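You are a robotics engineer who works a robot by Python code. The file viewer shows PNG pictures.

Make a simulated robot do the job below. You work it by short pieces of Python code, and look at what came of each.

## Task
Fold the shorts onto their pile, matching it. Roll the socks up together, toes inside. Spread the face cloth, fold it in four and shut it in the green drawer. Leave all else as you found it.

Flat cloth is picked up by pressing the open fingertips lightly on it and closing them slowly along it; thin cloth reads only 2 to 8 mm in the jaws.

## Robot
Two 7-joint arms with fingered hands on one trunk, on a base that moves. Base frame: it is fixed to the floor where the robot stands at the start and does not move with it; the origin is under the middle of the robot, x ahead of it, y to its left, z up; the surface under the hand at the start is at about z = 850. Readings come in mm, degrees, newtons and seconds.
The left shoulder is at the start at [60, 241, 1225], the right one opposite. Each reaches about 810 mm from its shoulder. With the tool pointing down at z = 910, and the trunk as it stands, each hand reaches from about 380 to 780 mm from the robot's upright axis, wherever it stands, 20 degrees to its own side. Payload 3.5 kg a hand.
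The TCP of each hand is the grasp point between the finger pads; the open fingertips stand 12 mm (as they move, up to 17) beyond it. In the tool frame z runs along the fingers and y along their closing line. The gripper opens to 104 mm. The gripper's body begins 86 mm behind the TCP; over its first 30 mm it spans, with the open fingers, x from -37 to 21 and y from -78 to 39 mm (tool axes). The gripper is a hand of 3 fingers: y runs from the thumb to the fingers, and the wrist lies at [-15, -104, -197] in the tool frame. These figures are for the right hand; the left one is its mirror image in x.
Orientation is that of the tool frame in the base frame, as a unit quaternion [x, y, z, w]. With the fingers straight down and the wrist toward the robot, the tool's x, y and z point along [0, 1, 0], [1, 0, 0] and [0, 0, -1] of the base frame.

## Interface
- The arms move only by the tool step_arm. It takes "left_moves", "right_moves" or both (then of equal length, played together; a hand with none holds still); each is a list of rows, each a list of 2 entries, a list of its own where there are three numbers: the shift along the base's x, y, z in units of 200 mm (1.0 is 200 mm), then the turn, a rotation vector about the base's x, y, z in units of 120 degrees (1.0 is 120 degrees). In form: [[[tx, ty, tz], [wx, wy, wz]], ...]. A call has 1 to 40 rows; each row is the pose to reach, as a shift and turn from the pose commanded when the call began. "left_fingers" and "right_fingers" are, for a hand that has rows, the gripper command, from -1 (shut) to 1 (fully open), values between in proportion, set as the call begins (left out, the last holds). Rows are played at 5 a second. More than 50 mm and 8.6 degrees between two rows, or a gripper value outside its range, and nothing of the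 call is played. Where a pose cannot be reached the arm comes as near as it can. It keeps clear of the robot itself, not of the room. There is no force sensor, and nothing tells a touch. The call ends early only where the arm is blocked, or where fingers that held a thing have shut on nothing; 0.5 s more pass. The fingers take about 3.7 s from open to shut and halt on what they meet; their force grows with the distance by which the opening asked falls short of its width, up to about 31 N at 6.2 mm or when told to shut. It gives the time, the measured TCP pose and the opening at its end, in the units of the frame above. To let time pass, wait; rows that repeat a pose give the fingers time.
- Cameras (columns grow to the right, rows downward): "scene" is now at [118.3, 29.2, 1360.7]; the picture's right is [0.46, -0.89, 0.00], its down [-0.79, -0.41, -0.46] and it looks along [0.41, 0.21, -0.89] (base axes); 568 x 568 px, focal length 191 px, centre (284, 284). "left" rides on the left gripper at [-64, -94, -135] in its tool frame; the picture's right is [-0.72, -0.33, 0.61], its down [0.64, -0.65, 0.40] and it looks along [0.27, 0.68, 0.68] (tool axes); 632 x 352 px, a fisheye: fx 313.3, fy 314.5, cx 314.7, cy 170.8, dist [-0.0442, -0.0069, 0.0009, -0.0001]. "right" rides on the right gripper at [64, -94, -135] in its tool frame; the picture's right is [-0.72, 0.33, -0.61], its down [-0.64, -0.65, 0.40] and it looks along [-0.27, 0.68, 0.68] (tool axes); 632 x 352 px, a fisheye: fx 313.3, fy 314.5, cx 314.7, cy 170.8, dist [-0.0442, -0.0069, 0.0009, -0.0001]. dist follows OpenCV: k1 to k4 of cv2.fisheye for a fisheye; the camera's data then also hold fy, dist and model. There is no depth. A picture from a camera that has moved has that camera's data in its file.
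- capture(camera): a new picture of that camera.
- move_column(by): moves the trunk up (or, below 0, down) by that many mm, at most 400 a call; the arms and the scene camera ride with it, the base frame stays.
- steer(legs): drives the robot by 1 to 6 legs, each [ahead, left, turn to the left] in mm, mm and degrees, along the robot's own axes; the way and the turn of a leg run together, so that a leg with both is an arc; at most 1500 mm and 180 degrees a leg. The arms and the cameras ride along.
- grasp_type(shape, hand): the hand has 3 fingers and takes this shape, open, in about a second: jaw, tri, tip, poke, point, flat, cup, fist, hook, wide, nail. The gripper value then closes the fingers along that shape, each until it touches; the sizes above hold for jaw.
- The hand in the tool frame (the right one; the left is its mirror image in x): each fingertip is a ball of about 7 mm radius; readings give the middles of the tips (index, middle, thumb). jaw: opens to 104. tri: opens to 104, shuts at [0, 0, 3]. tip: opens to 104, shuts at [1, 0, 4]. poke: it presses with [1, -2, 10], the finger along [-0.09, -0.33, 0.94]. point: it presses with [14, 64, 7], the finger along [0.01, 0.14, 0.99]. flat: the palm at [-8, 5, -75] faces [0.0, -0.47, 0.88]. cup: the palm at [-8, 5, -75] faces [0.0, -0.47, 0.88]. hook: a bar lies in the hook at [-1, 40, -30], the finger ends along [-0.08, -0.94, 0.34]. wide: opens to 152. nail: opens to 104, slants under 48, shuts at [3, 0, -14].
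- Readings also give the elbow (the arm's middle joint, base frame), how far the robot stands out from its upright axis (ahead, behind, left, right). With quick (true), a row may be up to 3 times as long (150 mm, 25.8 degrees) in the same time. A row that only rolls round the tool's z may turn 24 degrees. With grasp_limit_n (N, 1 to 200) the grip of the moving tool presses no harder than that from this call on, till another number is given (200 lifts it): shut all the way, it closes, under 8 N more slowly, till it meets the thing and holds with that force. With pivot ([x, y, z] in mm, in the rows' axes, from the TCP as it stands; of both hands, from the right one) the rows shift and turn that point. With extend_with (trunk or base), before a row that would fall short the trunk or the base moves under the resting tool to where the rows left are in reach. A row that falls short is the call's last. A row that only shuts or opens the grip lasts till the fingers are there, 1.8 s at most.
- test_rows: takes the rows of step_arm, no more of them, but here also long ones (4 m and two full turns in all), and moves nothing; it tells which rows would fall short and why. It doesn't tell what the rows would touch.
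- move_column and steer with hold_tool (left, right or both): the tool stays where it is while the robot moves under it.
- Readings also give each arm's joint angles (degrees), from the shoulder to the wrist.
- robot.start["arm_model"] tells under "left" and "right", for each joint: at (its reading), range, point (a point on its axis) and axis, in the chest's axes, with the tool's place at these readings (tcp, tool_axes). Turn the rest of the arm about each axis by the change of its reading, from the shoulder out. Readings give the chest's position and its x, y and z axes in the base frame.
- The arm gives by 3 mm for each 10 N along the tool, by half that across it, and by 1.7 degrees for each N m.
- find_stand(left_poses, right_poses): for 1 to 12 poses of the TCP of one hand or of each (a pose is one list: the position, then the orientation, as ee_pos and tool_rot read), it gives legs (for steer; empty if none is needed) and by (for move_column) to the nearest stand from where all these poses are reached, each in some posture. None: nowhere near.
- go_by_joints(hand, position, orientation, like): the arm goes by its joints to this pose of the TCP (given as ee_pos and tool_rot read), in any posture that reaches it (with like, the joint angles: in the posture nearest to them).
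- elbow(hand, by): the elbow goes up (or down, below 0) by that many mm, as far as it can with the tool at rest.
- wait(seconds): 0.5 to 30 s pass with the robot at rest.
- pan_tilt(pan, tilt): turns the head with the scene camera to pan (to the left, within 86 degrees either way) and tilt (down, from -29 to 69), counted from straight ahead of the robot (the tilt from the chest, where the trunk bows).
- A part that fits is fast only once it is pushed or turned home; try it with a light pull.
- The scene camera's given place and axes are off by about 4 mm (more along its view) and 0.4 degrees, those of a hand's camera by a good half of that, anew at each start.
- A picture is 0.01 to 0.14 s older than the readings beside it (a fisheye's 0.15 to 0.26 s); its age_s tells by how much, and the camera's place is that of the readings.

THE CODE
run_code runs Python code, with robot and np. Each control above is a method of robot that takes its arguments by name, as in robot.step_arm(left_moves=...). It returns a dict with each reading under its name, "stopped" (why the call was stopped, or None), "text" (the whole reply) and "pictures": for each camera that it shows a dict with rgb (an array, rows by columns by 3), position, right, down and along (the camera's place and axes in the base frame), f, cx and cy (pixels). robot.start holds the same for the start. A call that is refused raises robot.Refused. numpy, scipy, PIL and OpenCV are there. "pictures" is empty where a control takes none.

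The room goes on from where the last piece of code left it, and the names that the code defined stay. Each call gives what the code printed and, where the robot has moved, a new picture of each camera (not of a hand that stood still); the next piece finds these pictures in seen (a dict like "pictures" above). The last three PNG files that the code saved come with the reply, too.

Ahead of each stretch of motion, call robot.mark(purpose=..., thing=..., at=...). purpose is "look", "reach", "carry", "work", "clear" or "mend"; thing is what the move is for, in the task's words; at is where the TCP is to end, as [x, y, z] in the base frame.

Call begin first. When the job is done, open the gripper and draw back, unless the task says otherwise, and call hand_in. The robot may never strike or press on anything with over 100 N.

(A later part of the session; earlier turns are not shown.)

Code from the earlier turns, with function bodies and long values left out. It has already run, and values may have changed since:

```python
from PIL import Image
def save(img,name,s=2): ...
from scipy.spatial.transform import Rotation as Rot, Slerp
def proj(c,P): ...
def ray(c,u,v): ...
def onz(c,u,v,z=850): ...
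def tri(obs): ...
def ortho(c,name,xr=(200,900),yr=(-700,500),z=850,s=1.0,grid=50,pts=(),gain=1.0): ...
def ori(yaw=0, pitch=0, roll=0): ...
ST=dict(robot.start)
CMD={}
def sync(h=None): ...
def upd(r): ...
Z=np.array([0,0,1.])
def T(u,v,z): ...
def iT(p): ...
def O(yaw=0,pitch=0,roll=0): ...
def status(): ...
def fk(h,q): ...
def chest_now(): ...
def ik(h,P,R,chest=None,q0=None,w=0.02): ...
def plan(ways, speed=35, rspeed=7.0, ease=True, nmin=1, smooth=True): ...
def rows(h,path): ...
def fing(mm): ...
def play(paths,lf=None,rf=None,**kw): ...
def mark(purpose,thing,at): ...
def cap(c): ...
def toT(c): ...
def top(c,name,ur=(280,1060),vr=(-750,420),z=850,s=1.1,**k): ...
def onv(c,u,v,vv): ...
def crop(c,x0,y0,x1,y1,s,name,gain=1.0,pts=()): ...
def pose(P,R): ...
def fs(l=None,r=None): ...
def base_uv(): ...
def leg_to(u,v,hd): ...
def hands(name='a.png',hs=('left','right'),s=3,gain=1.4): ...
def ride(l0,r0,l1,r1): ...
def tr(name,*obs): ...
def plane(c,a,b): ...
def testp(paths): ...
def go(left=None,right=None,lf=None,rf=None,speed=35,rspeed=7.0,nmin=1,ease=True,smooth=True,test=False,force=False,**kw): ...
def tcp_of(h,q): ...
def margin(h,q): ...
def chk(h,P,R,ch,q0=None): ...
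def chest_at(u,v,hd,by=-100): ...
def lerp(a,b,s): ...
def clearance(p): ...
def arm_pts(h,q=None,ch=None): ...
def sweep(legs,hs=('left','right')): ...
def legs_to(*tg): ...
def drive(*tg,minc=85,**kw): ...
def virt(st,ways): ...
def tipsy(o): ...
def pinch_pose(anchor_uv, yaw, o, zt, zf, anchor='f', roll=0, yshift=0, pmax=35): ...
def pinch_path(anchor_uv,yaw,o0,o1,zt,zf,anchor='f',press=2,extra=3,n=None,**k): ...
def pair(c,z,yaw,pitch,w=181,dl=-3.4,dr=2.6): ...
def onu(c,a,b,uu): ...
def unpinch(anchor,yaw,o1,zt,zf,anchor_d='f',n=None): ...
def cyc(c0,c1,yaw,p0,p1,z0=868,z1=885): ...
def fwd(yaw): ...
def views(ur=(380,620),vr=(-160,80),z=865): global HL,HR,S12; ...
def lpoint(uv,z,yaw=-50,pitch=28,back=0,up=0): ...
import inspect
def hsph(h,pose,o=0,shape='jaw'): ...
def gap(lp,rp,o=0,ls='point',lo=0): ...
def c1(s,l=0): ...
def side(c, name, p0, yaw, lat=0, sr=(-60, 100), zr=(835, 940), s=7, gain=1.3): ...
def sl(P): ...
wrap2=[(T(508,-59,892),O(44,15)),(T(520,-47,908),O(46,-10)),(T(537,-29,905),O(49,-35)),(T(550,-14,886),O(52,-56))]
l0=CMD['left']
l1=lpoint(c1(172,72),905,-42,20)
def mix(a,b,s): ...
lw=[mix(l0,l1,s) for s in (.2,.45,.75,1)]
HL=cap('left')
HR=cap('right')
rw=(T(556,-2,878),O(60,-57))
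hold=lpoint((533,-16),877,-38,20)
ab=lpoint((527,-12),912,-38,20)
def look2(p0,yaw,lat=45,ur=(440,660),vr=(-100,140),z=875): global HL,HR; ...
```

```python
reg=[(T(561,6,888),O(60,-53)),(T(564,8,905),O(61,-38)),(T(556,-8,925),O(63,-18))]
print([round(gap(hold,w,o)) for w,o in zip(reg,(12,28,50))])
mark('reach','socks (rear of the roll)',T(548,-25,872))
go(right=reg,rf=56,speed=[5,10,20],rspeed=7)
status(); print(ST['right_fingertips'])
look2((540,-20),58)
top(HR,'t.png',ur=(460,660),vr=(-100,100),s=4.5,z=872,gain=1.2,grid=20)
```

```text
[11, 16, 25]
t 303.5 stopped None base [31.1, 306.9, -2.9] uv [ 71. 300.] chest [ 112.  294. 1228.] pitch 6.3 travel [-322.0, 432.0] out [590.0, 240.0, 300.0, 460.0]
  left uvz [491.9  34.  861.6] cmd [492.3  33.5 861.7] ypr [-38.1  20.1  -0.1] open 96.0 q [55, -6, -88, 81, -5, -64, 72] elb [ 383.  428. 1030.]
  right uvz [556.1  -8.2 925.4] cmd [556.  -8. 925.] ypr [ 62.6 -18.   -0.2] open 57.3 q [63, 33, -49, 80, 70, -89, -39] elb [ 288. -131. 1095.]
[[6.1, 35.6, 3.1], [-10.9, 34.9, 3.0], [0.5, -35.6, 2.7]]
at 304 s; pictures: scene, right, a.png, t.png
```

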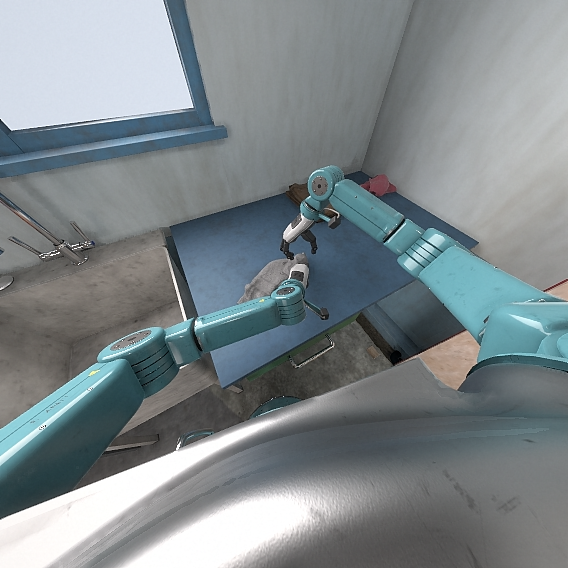

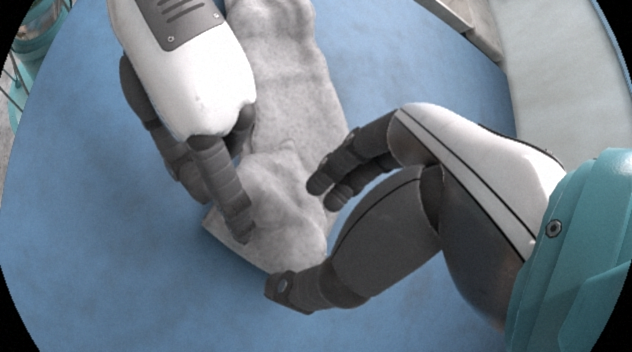

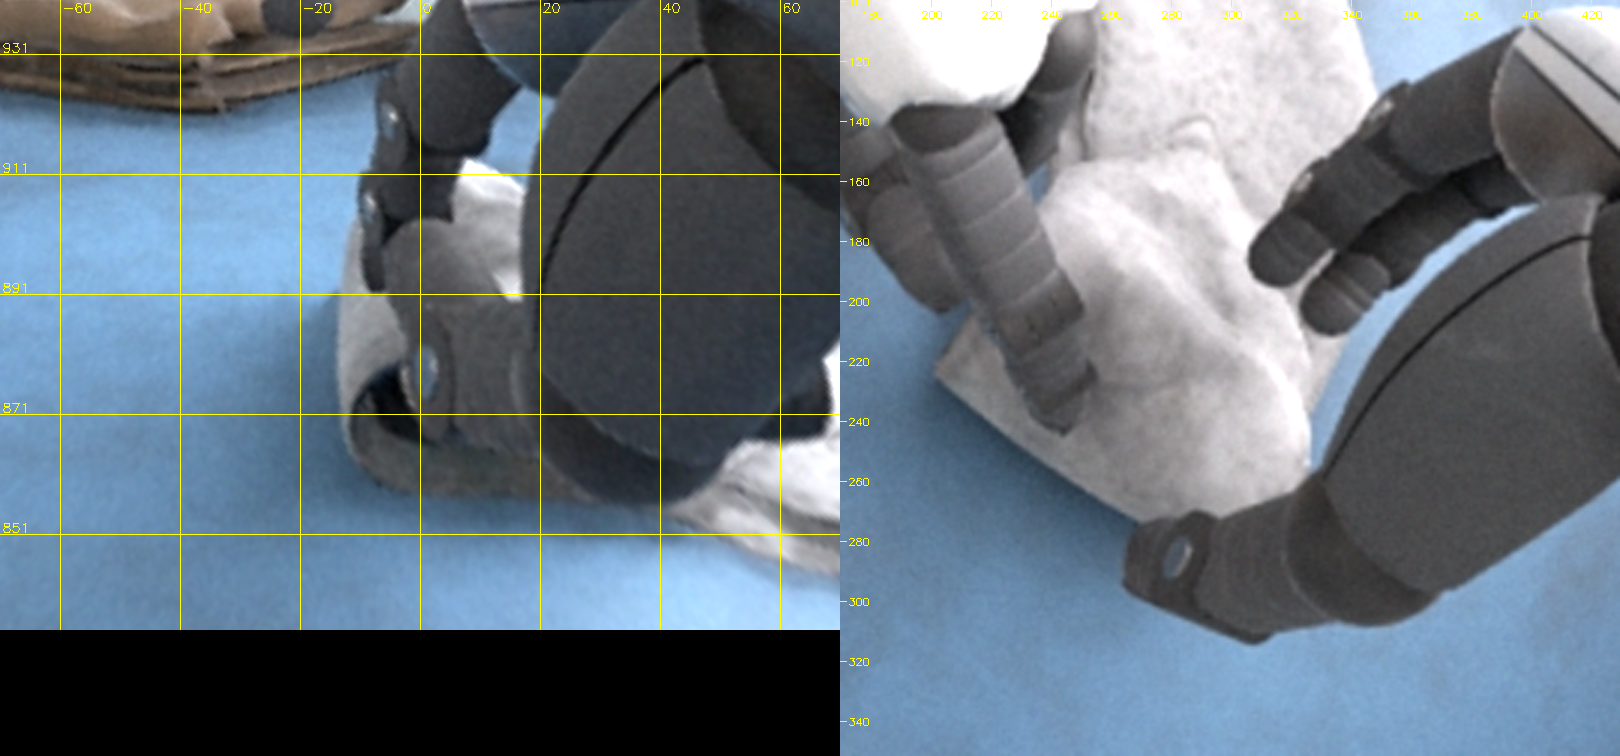

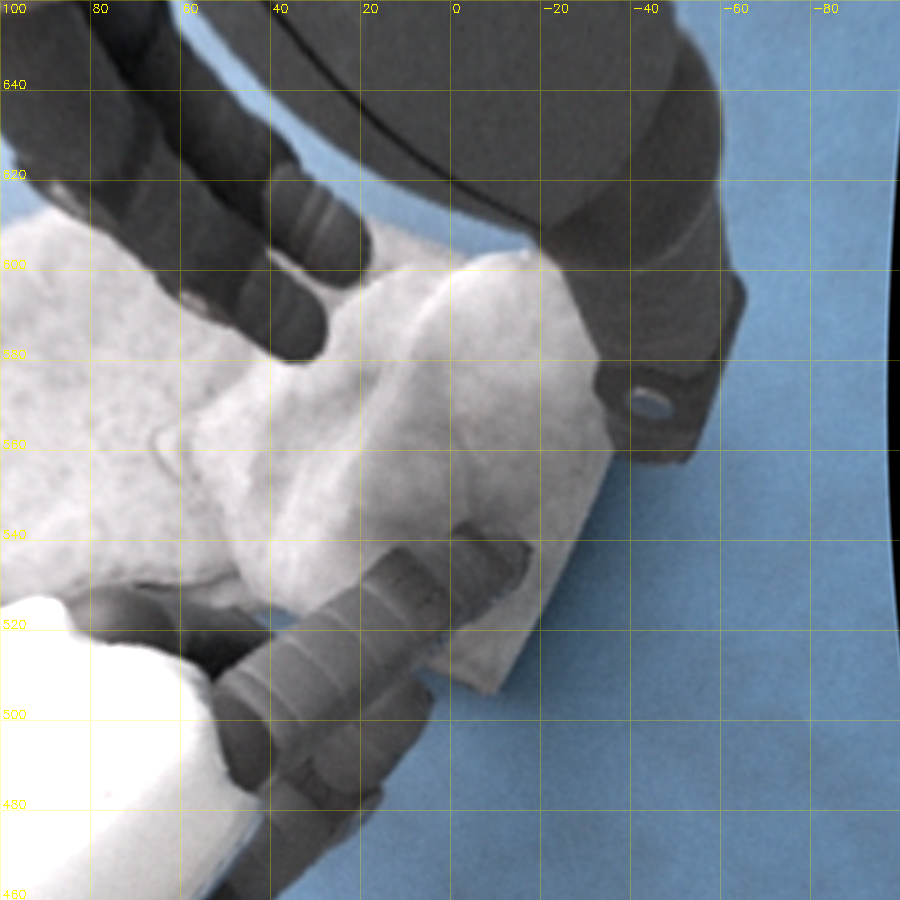

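```python
A=(564,4); y=67
g3=pinch_pose(A,y,44,852,868)
print(gap(hold,g3,44),gap(hold,(g3[0]+25*Z,g3[1]),48))
mark('reach','socks (rear fold)',g3[0])
go(right=[(g3[0]+28*Z-4*fwd(y),g3[1]),g3],rf=44,speed=[20,12])
hov=lpoint((478,42),905,-35,20)
path=pinch_path(A,y,44,6,852,868,n=8,pmax=33,press=1.5,extra=3)
lp=plan({'left':[lpoint((521,-8),900,-38,20),hov]},speed=16,nmin=len(path))['left']
print(len(path),len(lp),[round(gap(a,b,20)) for a,b in zip(lp,path)])
play({'right':path,'left':lp[:len(path)]},rf=0)
status(); print(ST['right_fingertips'])
look2((556,-12),67)
```

```text
17.338923912178082 17.35611767832353
11 11 [13, 17, 20, 23, 27, 32, 40, 48, 56, 64, 71]
t 308.6 stopped None base [31.1, 306.9, -2.9] uv [ 71. 300.] chest [ 111.  294. 1228.] pitch 6.3 travel [-322.0, 432.0] out [560.0, 240.0, 300.0, 460.0]
  left uvz [434.6  89.6 890.2] cmd [434.8  89.3 889.7] ypr [-35.1  19.9   0.1] open 96.0 q [52, 1, -90, 104, -8, -83, 74] elb [ 385.  465. 1017.]
  right uvz [562.1  -3.3 869.8] cmd [561.3  -2.3 867.8] ypr [66.4 33.1  0.3] open 0.0 q [41, 31, -22, 56, 108, -77, -90] elb [ 231. -119. 1023.]
[[7.9, 5.7, 5.0], [-11.0, 8.0, 4.8], [0.0, -13.0, 4.3]]
at 309 s; pictures: scene, right, left, a.png
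```

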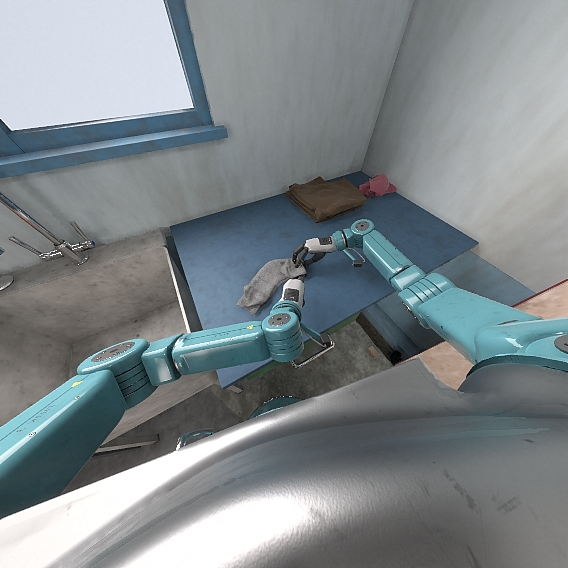

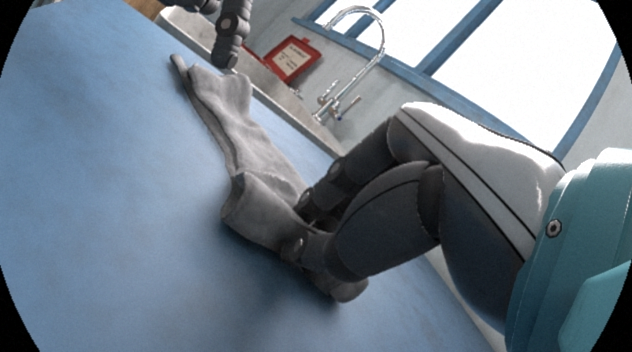

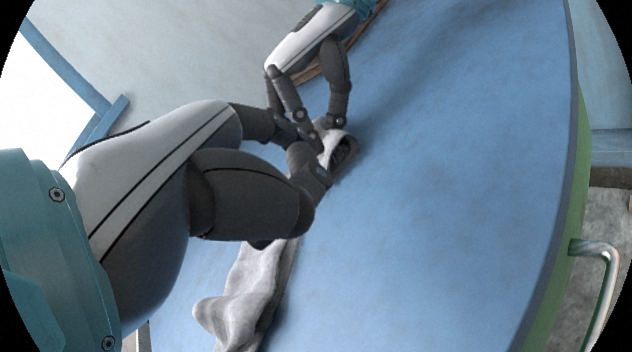

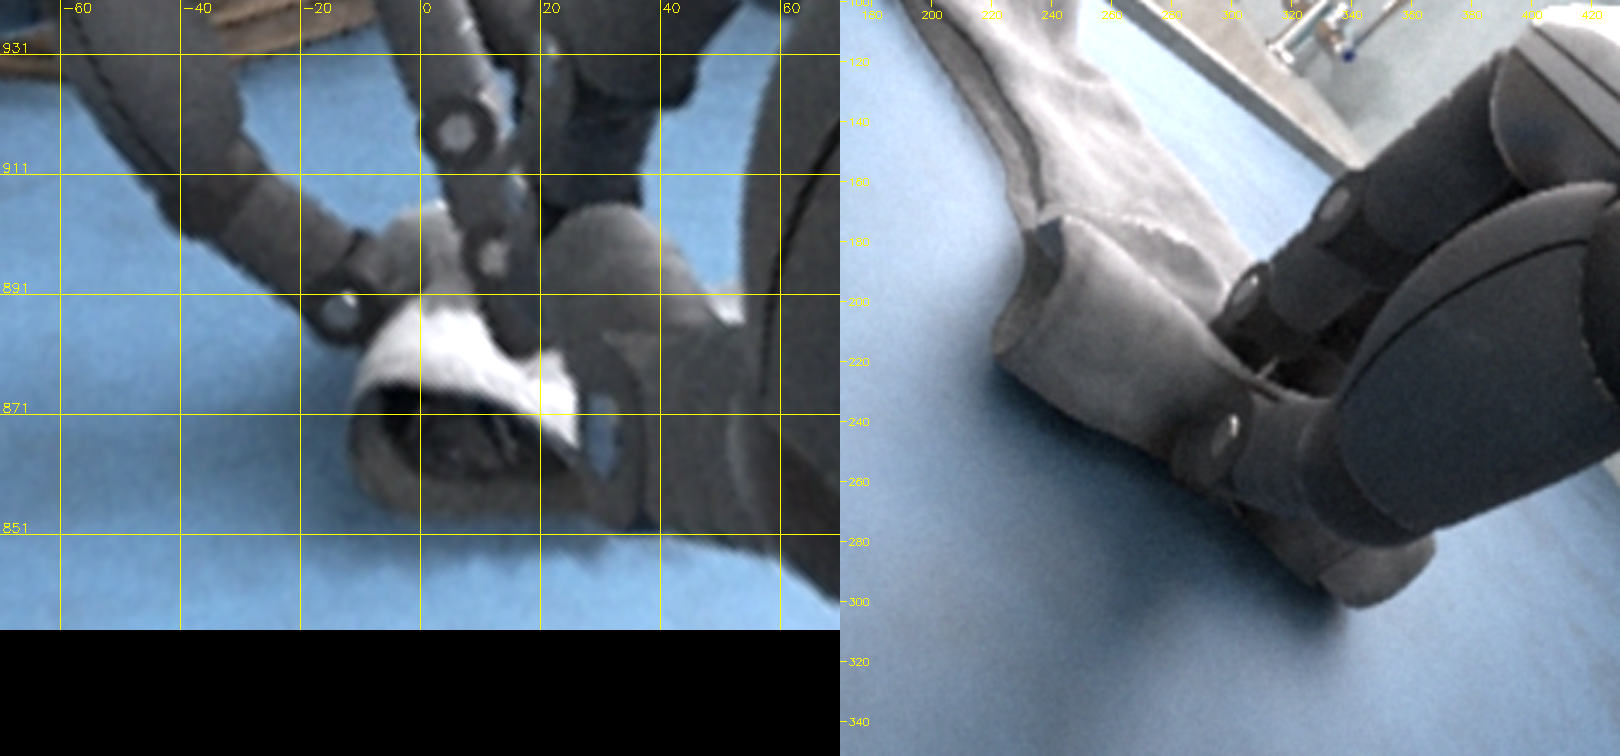

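```python
up3=[(T(555,-17,895),O(67,14)),(T(546,-38,922),O(68,-14)),(T(544,-40,936),O(70,-44))]
print([round(gap(CMD['left'],b)) for b in up3])
mark('work','socks (trap the toes)',T(560,40,885))
go(right=up3,speed=18,rspeed=6.5)
status(); print(ST['right_fingertips'])
HL=cap('left'); HR=cap('right')
side(HL,'l.png',(544,-40),68,lat=40,sr=(-70,90),zr=(835,975),s=6)
S=cap('scene'); crop(S,220,220,340,330,8,'s.png',1.3)
```

```text
[72, 76, 71]
t 312.1 stopped None base [31.1, 306.9, -2.9] uv [ 71. 300.] chest [ 112.  294. 1228.] pitch 6.3 travel [-322.0, 432.0] out [600.0, 240.0, 300.0, 430.0]
  left uvz [434.9  89.4 890.2] cmd [434.8  89.3 889.7] ypr [-35.1  19.9   0.1] open 96.0 q [53, 1, -90, 104, -8, -83, 74] elb [ 385.  465. 1017.]
  right uvz [544.7 -39.7 936. ] cmd [544. -40. 936.] ypr [ 69.8 -43.9  -0.2] open 0.0 q [72, 26, -62, 74, 59, -104, -41] elb [ 326. -100. 1121.]
[[6.0, 3.5, 4.3], [-10.6, 4.8, 2.9], [-0.4, -15.3, 4.0]]
at 312 s; pictures: scene, right, l.png, s.png
```

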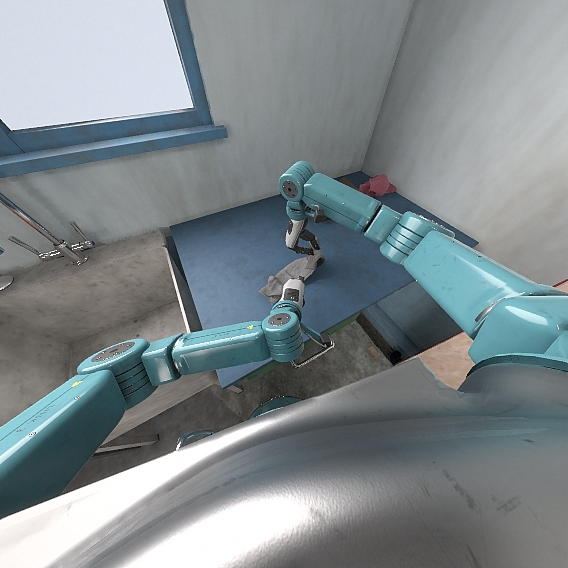

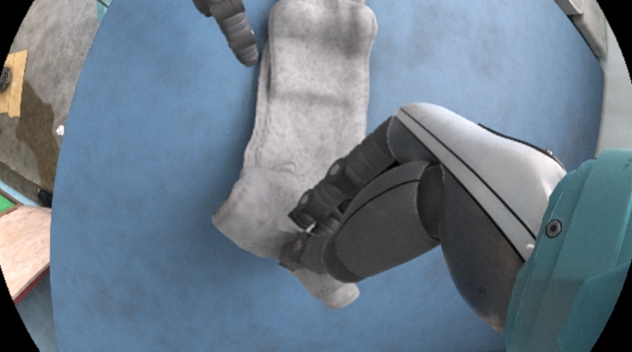

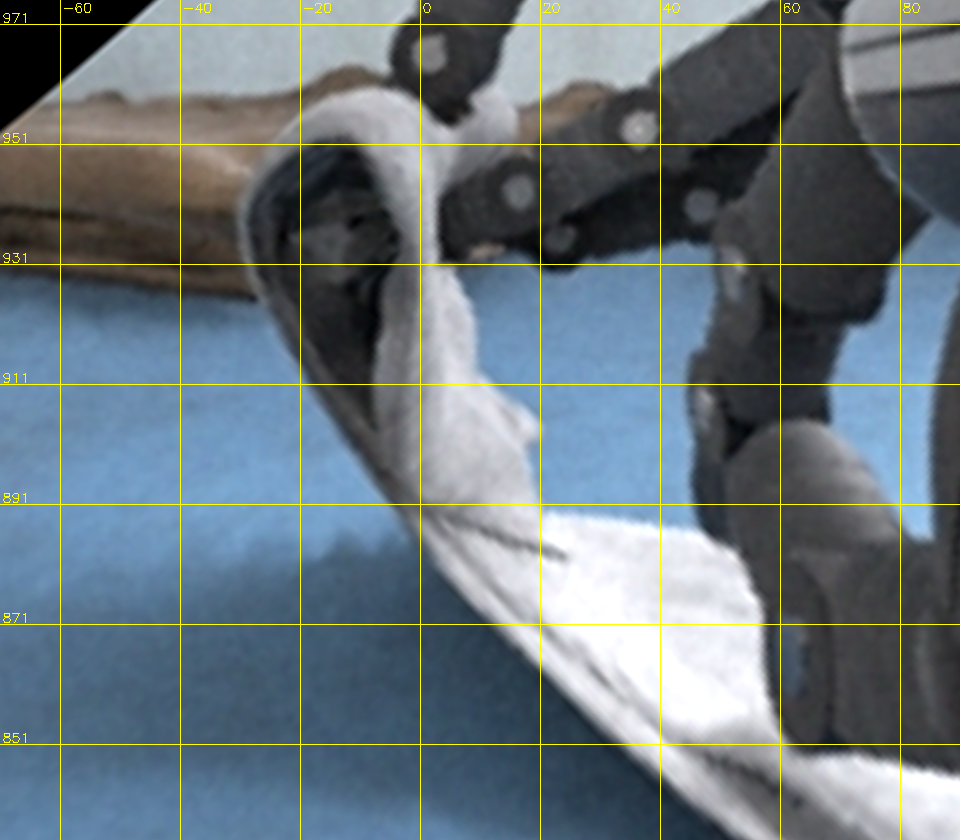

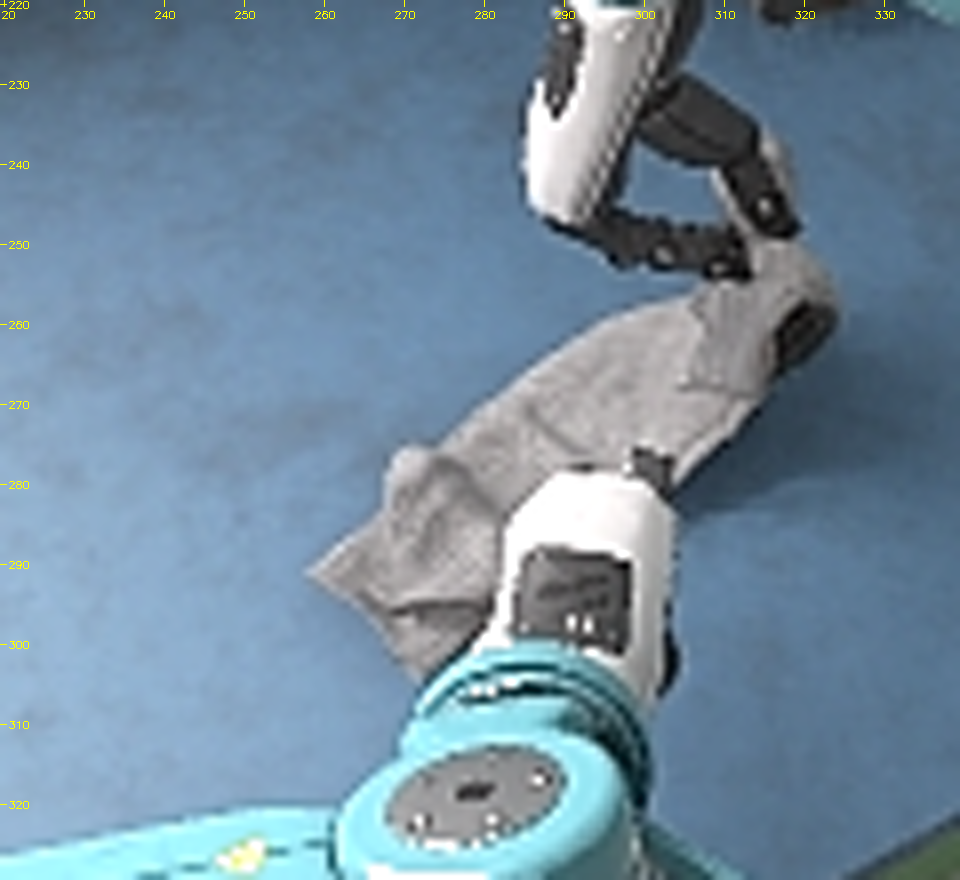

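```python
top(HR,'b.png',ur=(420,660),vr=(-100,260),s=2.5,z=856,gain=1.2,grid=20)
top(S,'c.png',ur=(420,660),vr=(-100,260),s=2.5,z=856,gain=1.2,grid=20)
```

```text
at 312 s; pictures: b.png, c.png
```

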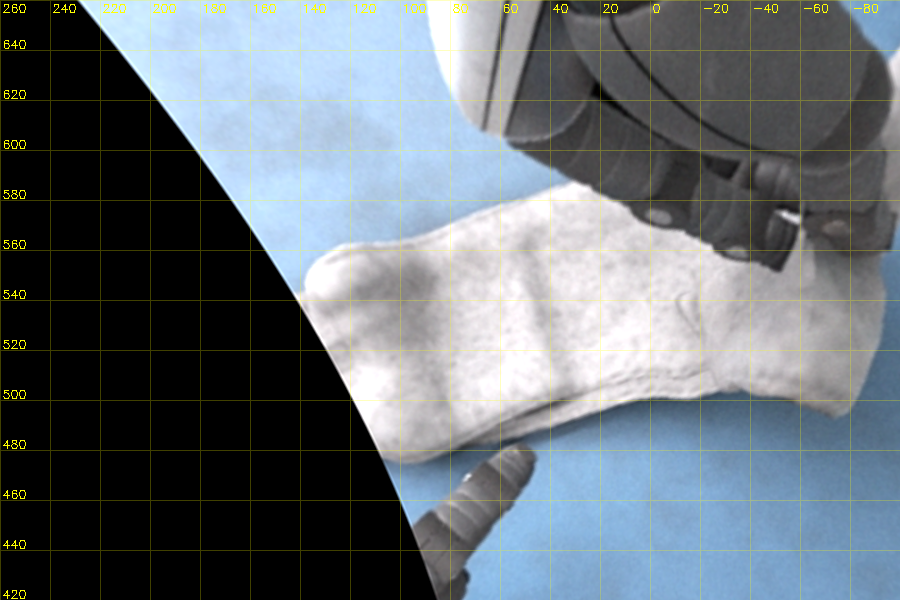

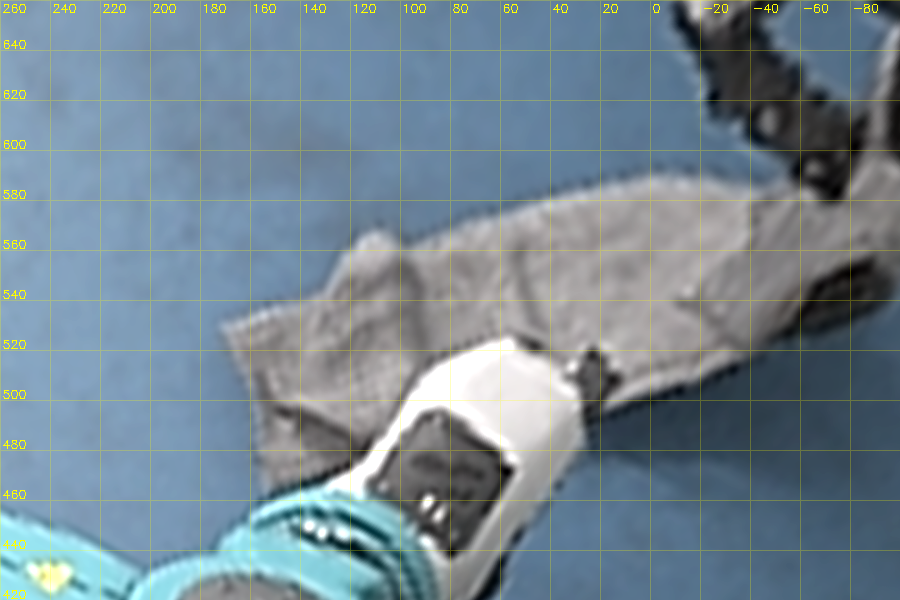

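```python
fw3=[(T(549,-5,936),O(80,-50)),(T(547,26,922),O(92,-56))]
for ly in (-15,-25,-35):
    l1=lpoint((468,62),903,ly,20); lw=[mix(CMD['left'],l1,s) for s in (.5,1)]
    print(ly,[round(gap(a,b)) for a,b in zip(lw,fw3)],end=' '); go(right=fw3+[(T(544,22,885),O(100,-56))],left=lw+[l1],test=True)
```

```text
-15 [64, 55] 6 rows; every row is in reach
-25 [64, 54] 6 rows; every row is in reach
-35 [64, 54] 6 rows; every row is in reach
at 312 s; pictures: scene
```

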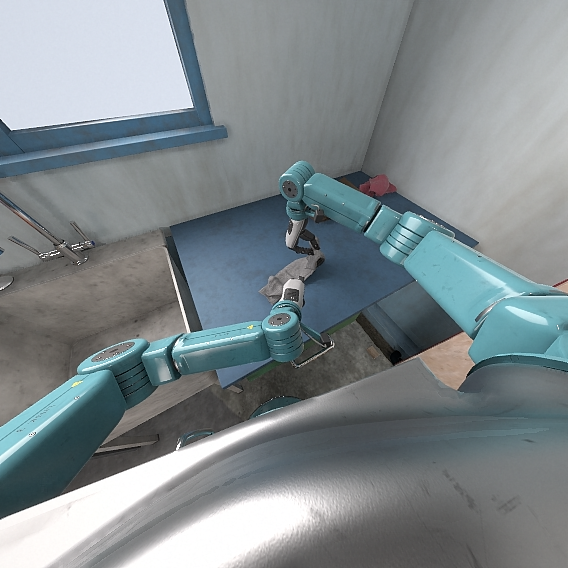

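```python
l1=lpoint((468,58),903,-15,20); lw=[mix(CMD['left'],l1,s) for s in (.5,1)]
mark('work','socks (trap the toes)',T(544,22,885))
go(right=fw3,left=lw,speed=16,rspeed=6)
status(); print(ST['right_fingertips'])
HL=cap('left'); HR=cap('right')
side(HL,'l.png',(547,26),92,lat=42,sr=(-90,70),zr=(835,965),s=6)
```

```text
t 314.1 stopped None base [31.1, 306.9, -2.9] uv [ 71. 300.] chest [ 112.  294. 1228.] pitch 6.3 travel [-322.0, 432.0] out [560.0, 240.0, 300.0, 370.0]
  left uvz [410.7  87.4 887.4] cmd [411.2  87.7 887.7] ypr [-14.9  20.1  -0.2] open 96.0 q [46, -11, -91, 95, -18, -102, 84] elb [ 340.  409. 1001.]
  right uvz [547.4  25.8 921.9] cmd [547.  26. 922.] ypr [ 91.8 -55.9  -0.1] open 0.0 q [72, 16, -73, 77, 51, -107, -48] elb [ 347.  -53. 1113.]
[[6.1, 2.8, 3.6], [-6.3, 4.3, 2.3], [0.9, -15.5, 4.2]]
at 314 s; pictures: scene, right, left, l.png
```

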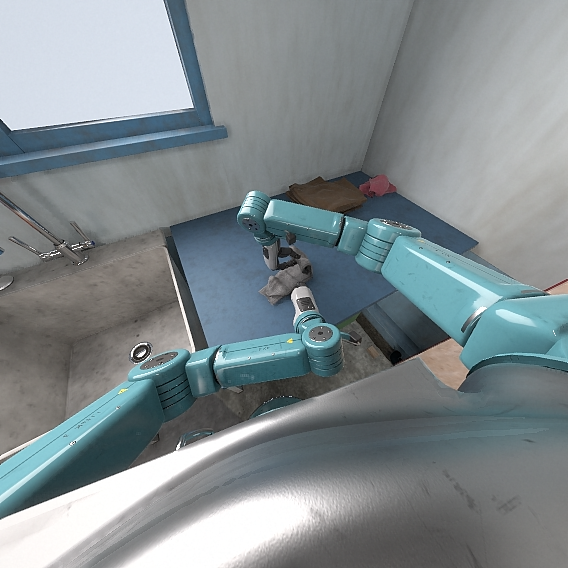

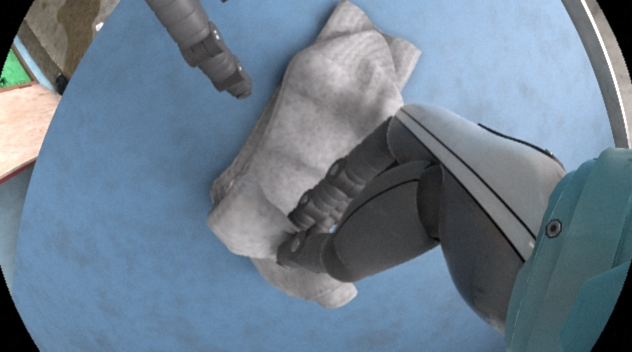

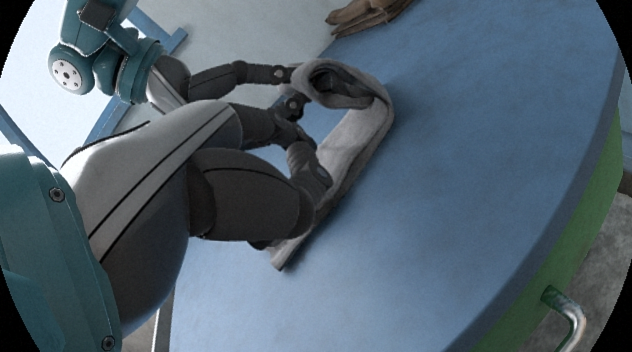

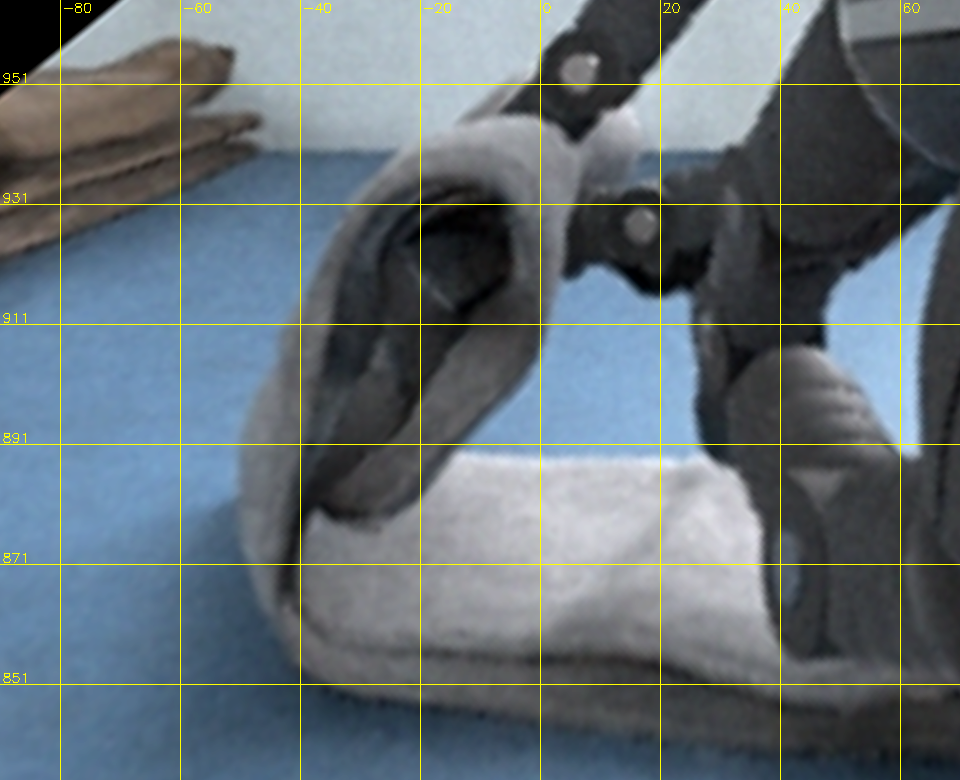

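```python
dn3=[(T(545,32,903),O(97,-57)),(T(544,32,884),O(100,-57))]
go(right=dn3,speed=10,rspeed=5)
status(); print(ST['right_fingertips'])
HL=cap('left'); HR=cap('right')
side(HL,'l.png',(544,32),100,lat=45,sr=(-90,70),zr=(835,945),s=6)
top(HR,'b.png',ur=(440,640),vr=(-80,200),s=3.5,z=865,gain=1.2,grid=20)
```

```text
t 315.5 stopped None base [31.1, 306.9, -2.9] uv [ 71. 300.] chest [ 112.  294. 1228.] pitch 6.3 travel [-322.0, 432.0] out [550.0, 240.0, 300.0, 370.0]
  left uvz [410.8  87.5 887.4] cmd [411.2  87.7 887.7] ypr [-15.   20.1  -0.2] open 96.0 q [46, -11, -91, 95, -18, -102, 84] elb [ 340.  410. 1001.]
  right uvz [544.5  32.  884.1] cmd [544.  32. 884.] ypr [ 99.6 -56.7  -0.1] open 0.0 q [69, 17, -77, 79, 48, -102, -52] elb [ 339.  -53. 1096.]
[[6.1, 2.8, 3.6], [-6.3, 4.3, 2.3], [2.3, -15.1, 3.7]]
at 316 s; pictures: scene, right, l.png, b.png
```

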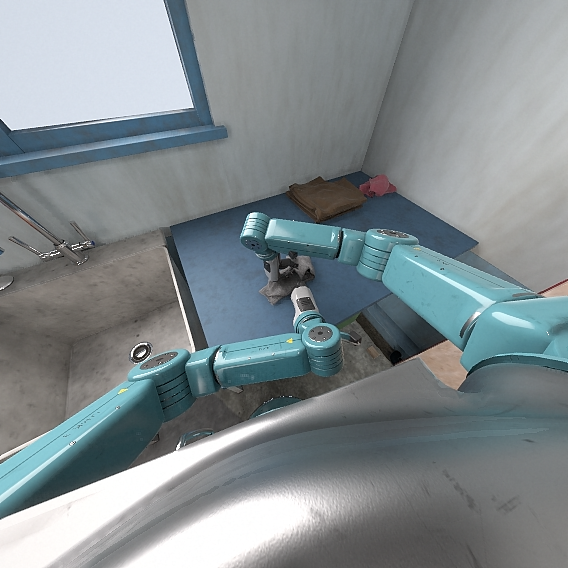

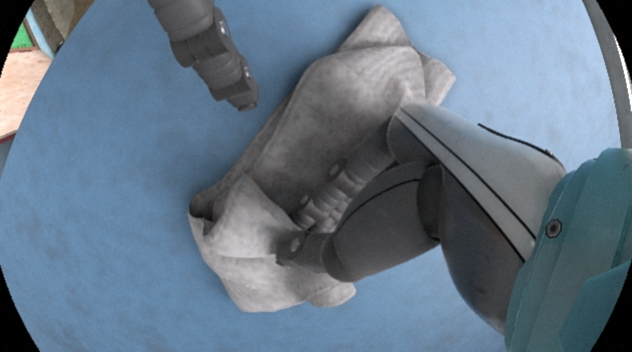

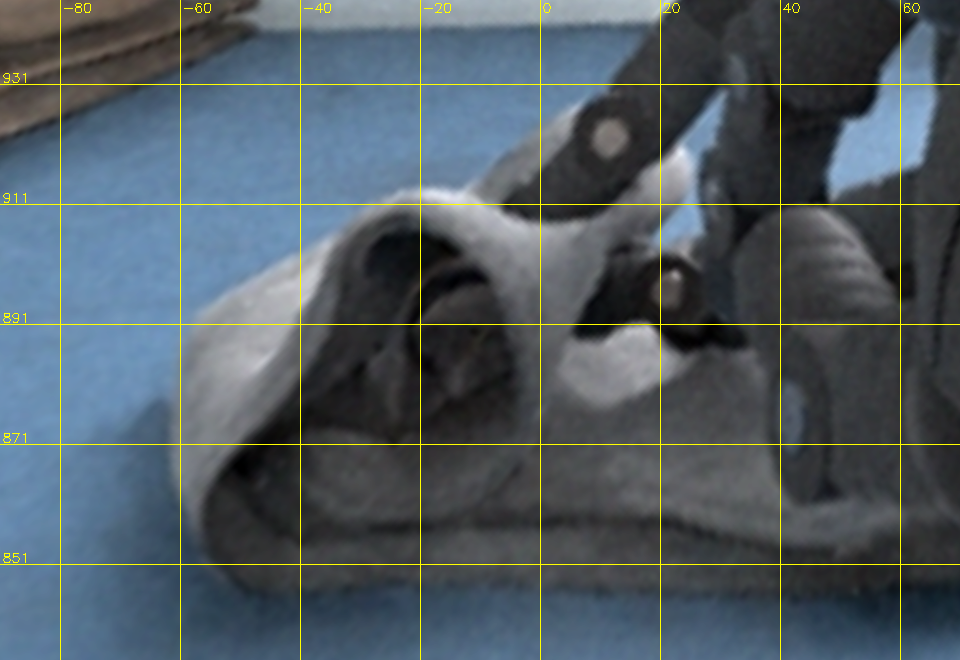

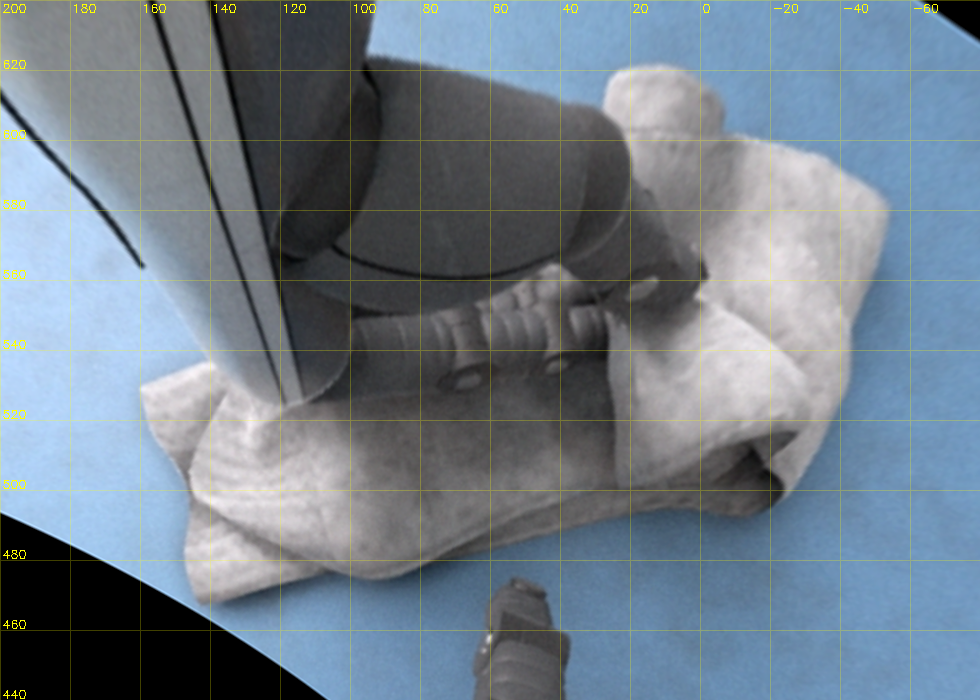

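```python
go(right=[(T(546,18,884),O(100,-58)),(T(547,6,879),O(100,-60))],speed=7,rspeed=5)
status(); print(ST['right_fingertips'])
HL=cap('left'); HR=cap('right')
side(HL,'l.png',(544,32),100,lat=45,sr=(-100,60),zr=(835,945),s=6)
top(HR,'b.png',ur=(440,640),vr=(-80,200),s=3.5,z=865,gain=1.2,grid=20)
```

```text
t 316.9 stopped None base [31.1, 306.9, -2.9] uv [ 71. 300.] chest [ 112.  294. 1228.] pitch 6.3 travel [-322.0, 432.0] out [550.0, 240.0, 300.0, 380.0]
  left uvz [410.8  87.5 887.4] cmd [411.2  87.7 887.7] ypr [-15.   20.1  -0.2] open 96.0 q [46, -11, -91, 95, -18, -102, 84] elb [ 340.  410. 1001.]
  right uvz [547.1   6.  878.9] cmd [547.   6. 879.] ypr [ 99.4 -59.8  -0.4] open 0.0 q [69, 19, -78, 79, 46, -101, -54] elb [ 335.  -62. 1096.]
[[6.1, 2.8, 3.6], [-6.3, 4.3, 2.3], [2.3, -15.8, 3.9]]
at 318 s; pictures: scene, right, l.png, b.png
```

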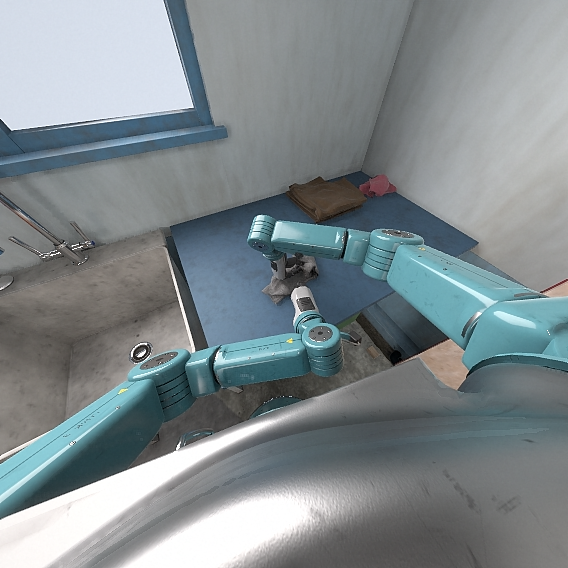

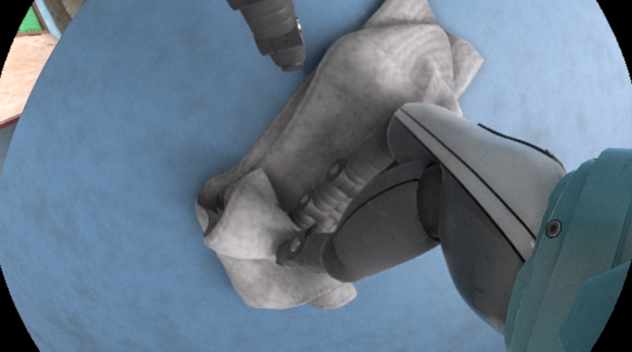

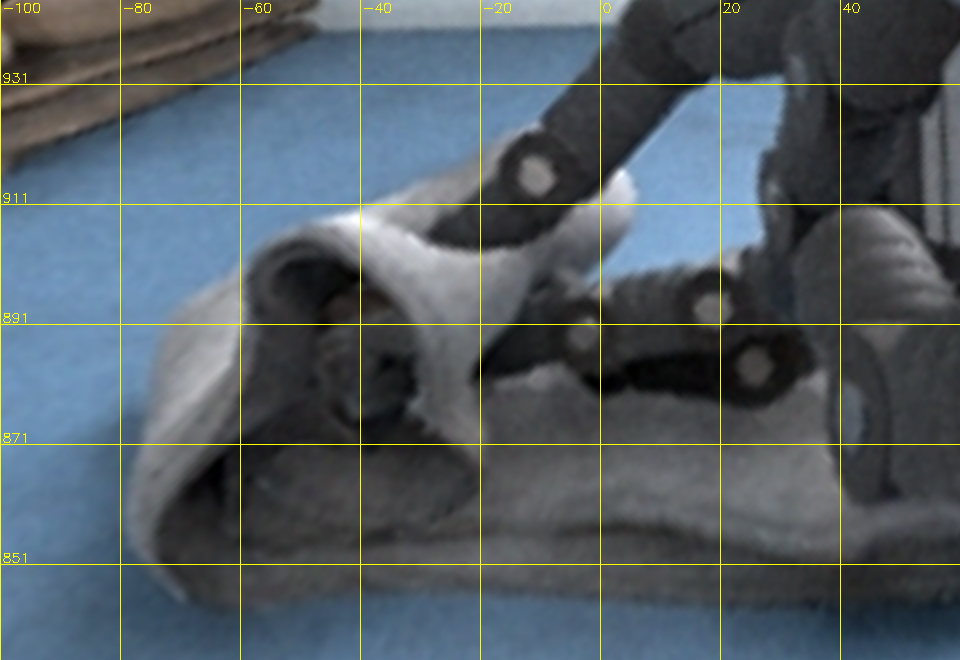

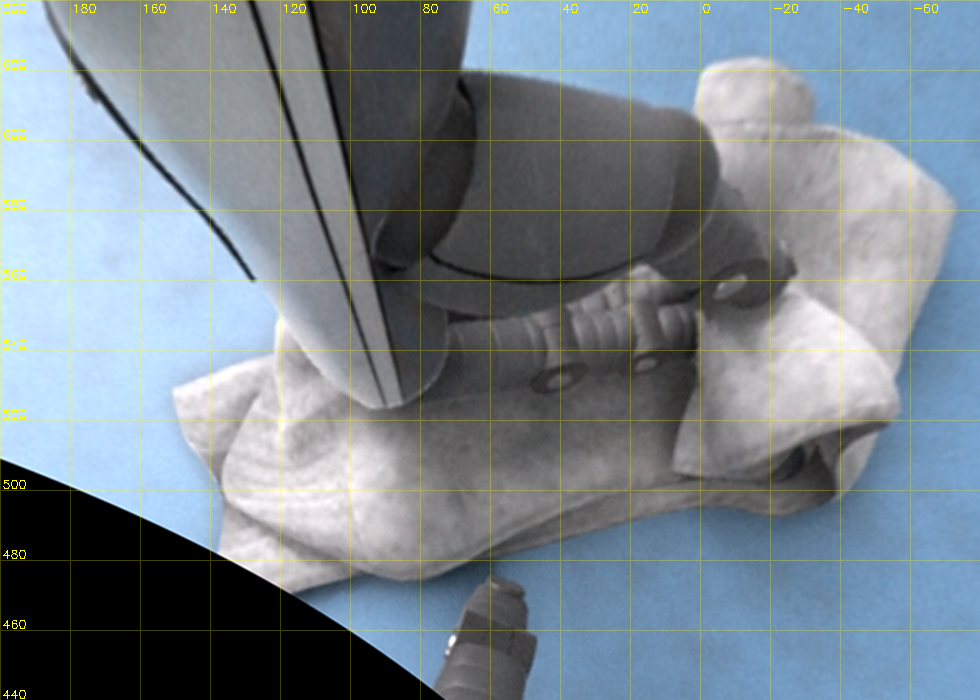

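```python
hold=lpoint((534,-27),875,-15,20); ab=lpoint((524,-24),922,-15,20); m0=lpoint((482,22),922,-15,20)
print(gap(hold,CMD['right']),gap(ab,CMD['right']),gap(m0,CMD['right']))
reg=[(T(546,14,888),O(100,-56)),(T(547,20,906),O(99,-40)),(T(556,-5,930),O(97,-18))]
print([round(gap(hold,w,o)) for w,o in zip(reg,(12,28,50))])
go(left=[m0,ab,hold],test=True)
mark('work','socks (hold the roll)',hold[0])
go(left=[m0,ab,hold],speed=[25,22,14])
mark('reach','socks (rear of the roll)',T(556,-40,870))
go(right=reg,rf=52,speed=[5,10,20],rspeed=7)
status(); print(ST['right_fingertips'])
HL=cap('left'); HR=cap('right')
side(HL,'l.png',(544,32),100,lat=45,sr=(-120,40),zr=(835,945),s=6)
top(HR,'b.png',ur=(440,660),vr=(-100,140),s=4,z=870,gain=1.2,grid=20)
```

```text
11.99482119638542 1.1629273939247255 9.712366979130259
[17, 22, 34]
6 rows; left hand would fall short: row 4, 5, 6 (row 4: joint 2 at its end (1 is at the shoulder); short by 12.0 mm and 0.0 degrees; no clear posture reaches the last pose from here; it does with the base -71.0 mm ahead and -71.0 to the left; it does with the tool turned by [-14.0, 2.0, -5.0] degrees about the base axes; with extend_with the robot looks for a place from which the rows are in reach)
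Traceback (most recent call last):
  File "code107", line 7, in <module>
    go(left=[m0,ab,hold],speed=[25,22,14])
    ~~^^^^^^^^^^^^^^^^^^^^^^^^^^^^^^^^^^^^
  File "code32", line 11, in go
    if not t.startswith('every row is in reach'): raise RuntimeError(t.split('\n')[0])
                                                  ^^^^^^^^^^^^^^^^^^^^^^^^^^^^^^^^^^^^
RuntimeError: left hand would fall short: row 5, 6, 7, 8, 9, 10 (row 5: joint 2 at its end (1 is at the shoulder); short by 7.0 mm and 0.0 degrees; no clear posture reaches the last pose from here; it does with the base -71.0 mm ahead and -71.0 to the left; it does with the tool turned by [-14.0, 2.0, -5.0] degrees about the base axes; with extend_with the robot looks for a place from which the rows are in reach)
at 321 s; pictures: scene
```

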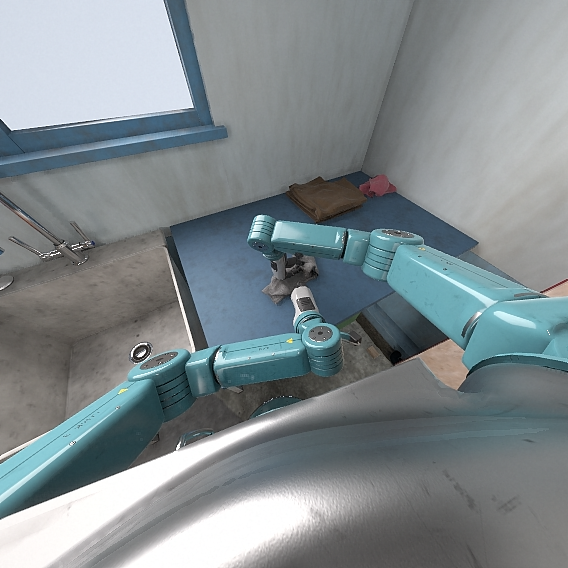

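```python
reg=[(T(546,12,885),O(100,-54)),(T(546,20,902),O(99,-40)),(T(552,0,935),O(97,-15))]
print([round(gap(CMD['left'],w,o)) for w,o in zip(reg,(12,28,50))])
mark('reach','socks (rear of the roll)',T(556,-40,870))
go(right=reg,rf=52,speed=[3,8,20],rspeed=7)
status(); print(ST['right_fingertips'])
HL=cap('left'); HR=cap('right')
side(HL,'l.png',(544,32),100,lat=45,sr=(-120,40),zr=(835,945),s=6)
top(HR,'b.png',ur=(440,660),vr=(-100,140),s=4,z=870,gain=1.2,grid=20)
```

```text
[46, 47, 64]
t 324.5 stopped None base [31.1, 306.9, -2.9] uv [ 71. 300.] chest [ 112.  295. 1228.] pitch 6.3 travel [-322.0, 432.0] out [610.0, 240.0, 300.0, 450.0]
  left uvz [411.2  87.9 888. ] cmd [411.2  87.7 887.7] ypr [-15.   20.1  -0.2] open 96.0 q [46, -11, -91, 95, -18, -102, 84] elb [ 340.  410. 1002.]
  right uvz [5.524e+02 3.000e-01 9.349e+02] cmd [552.  -0. 935.] ypr [ 96.9 -14.9   0. ] open 52.2 q [68, 31, -53, 73, 82, -95, -73] elb [ 307. -122. 1113.]
[[5.8, 33.2, 4.3], [-10.6, 33.2, 3.5], [0.1, -33.6, 2.8]]
at 324 s; pictures: scene, right, l.png, b.png
```

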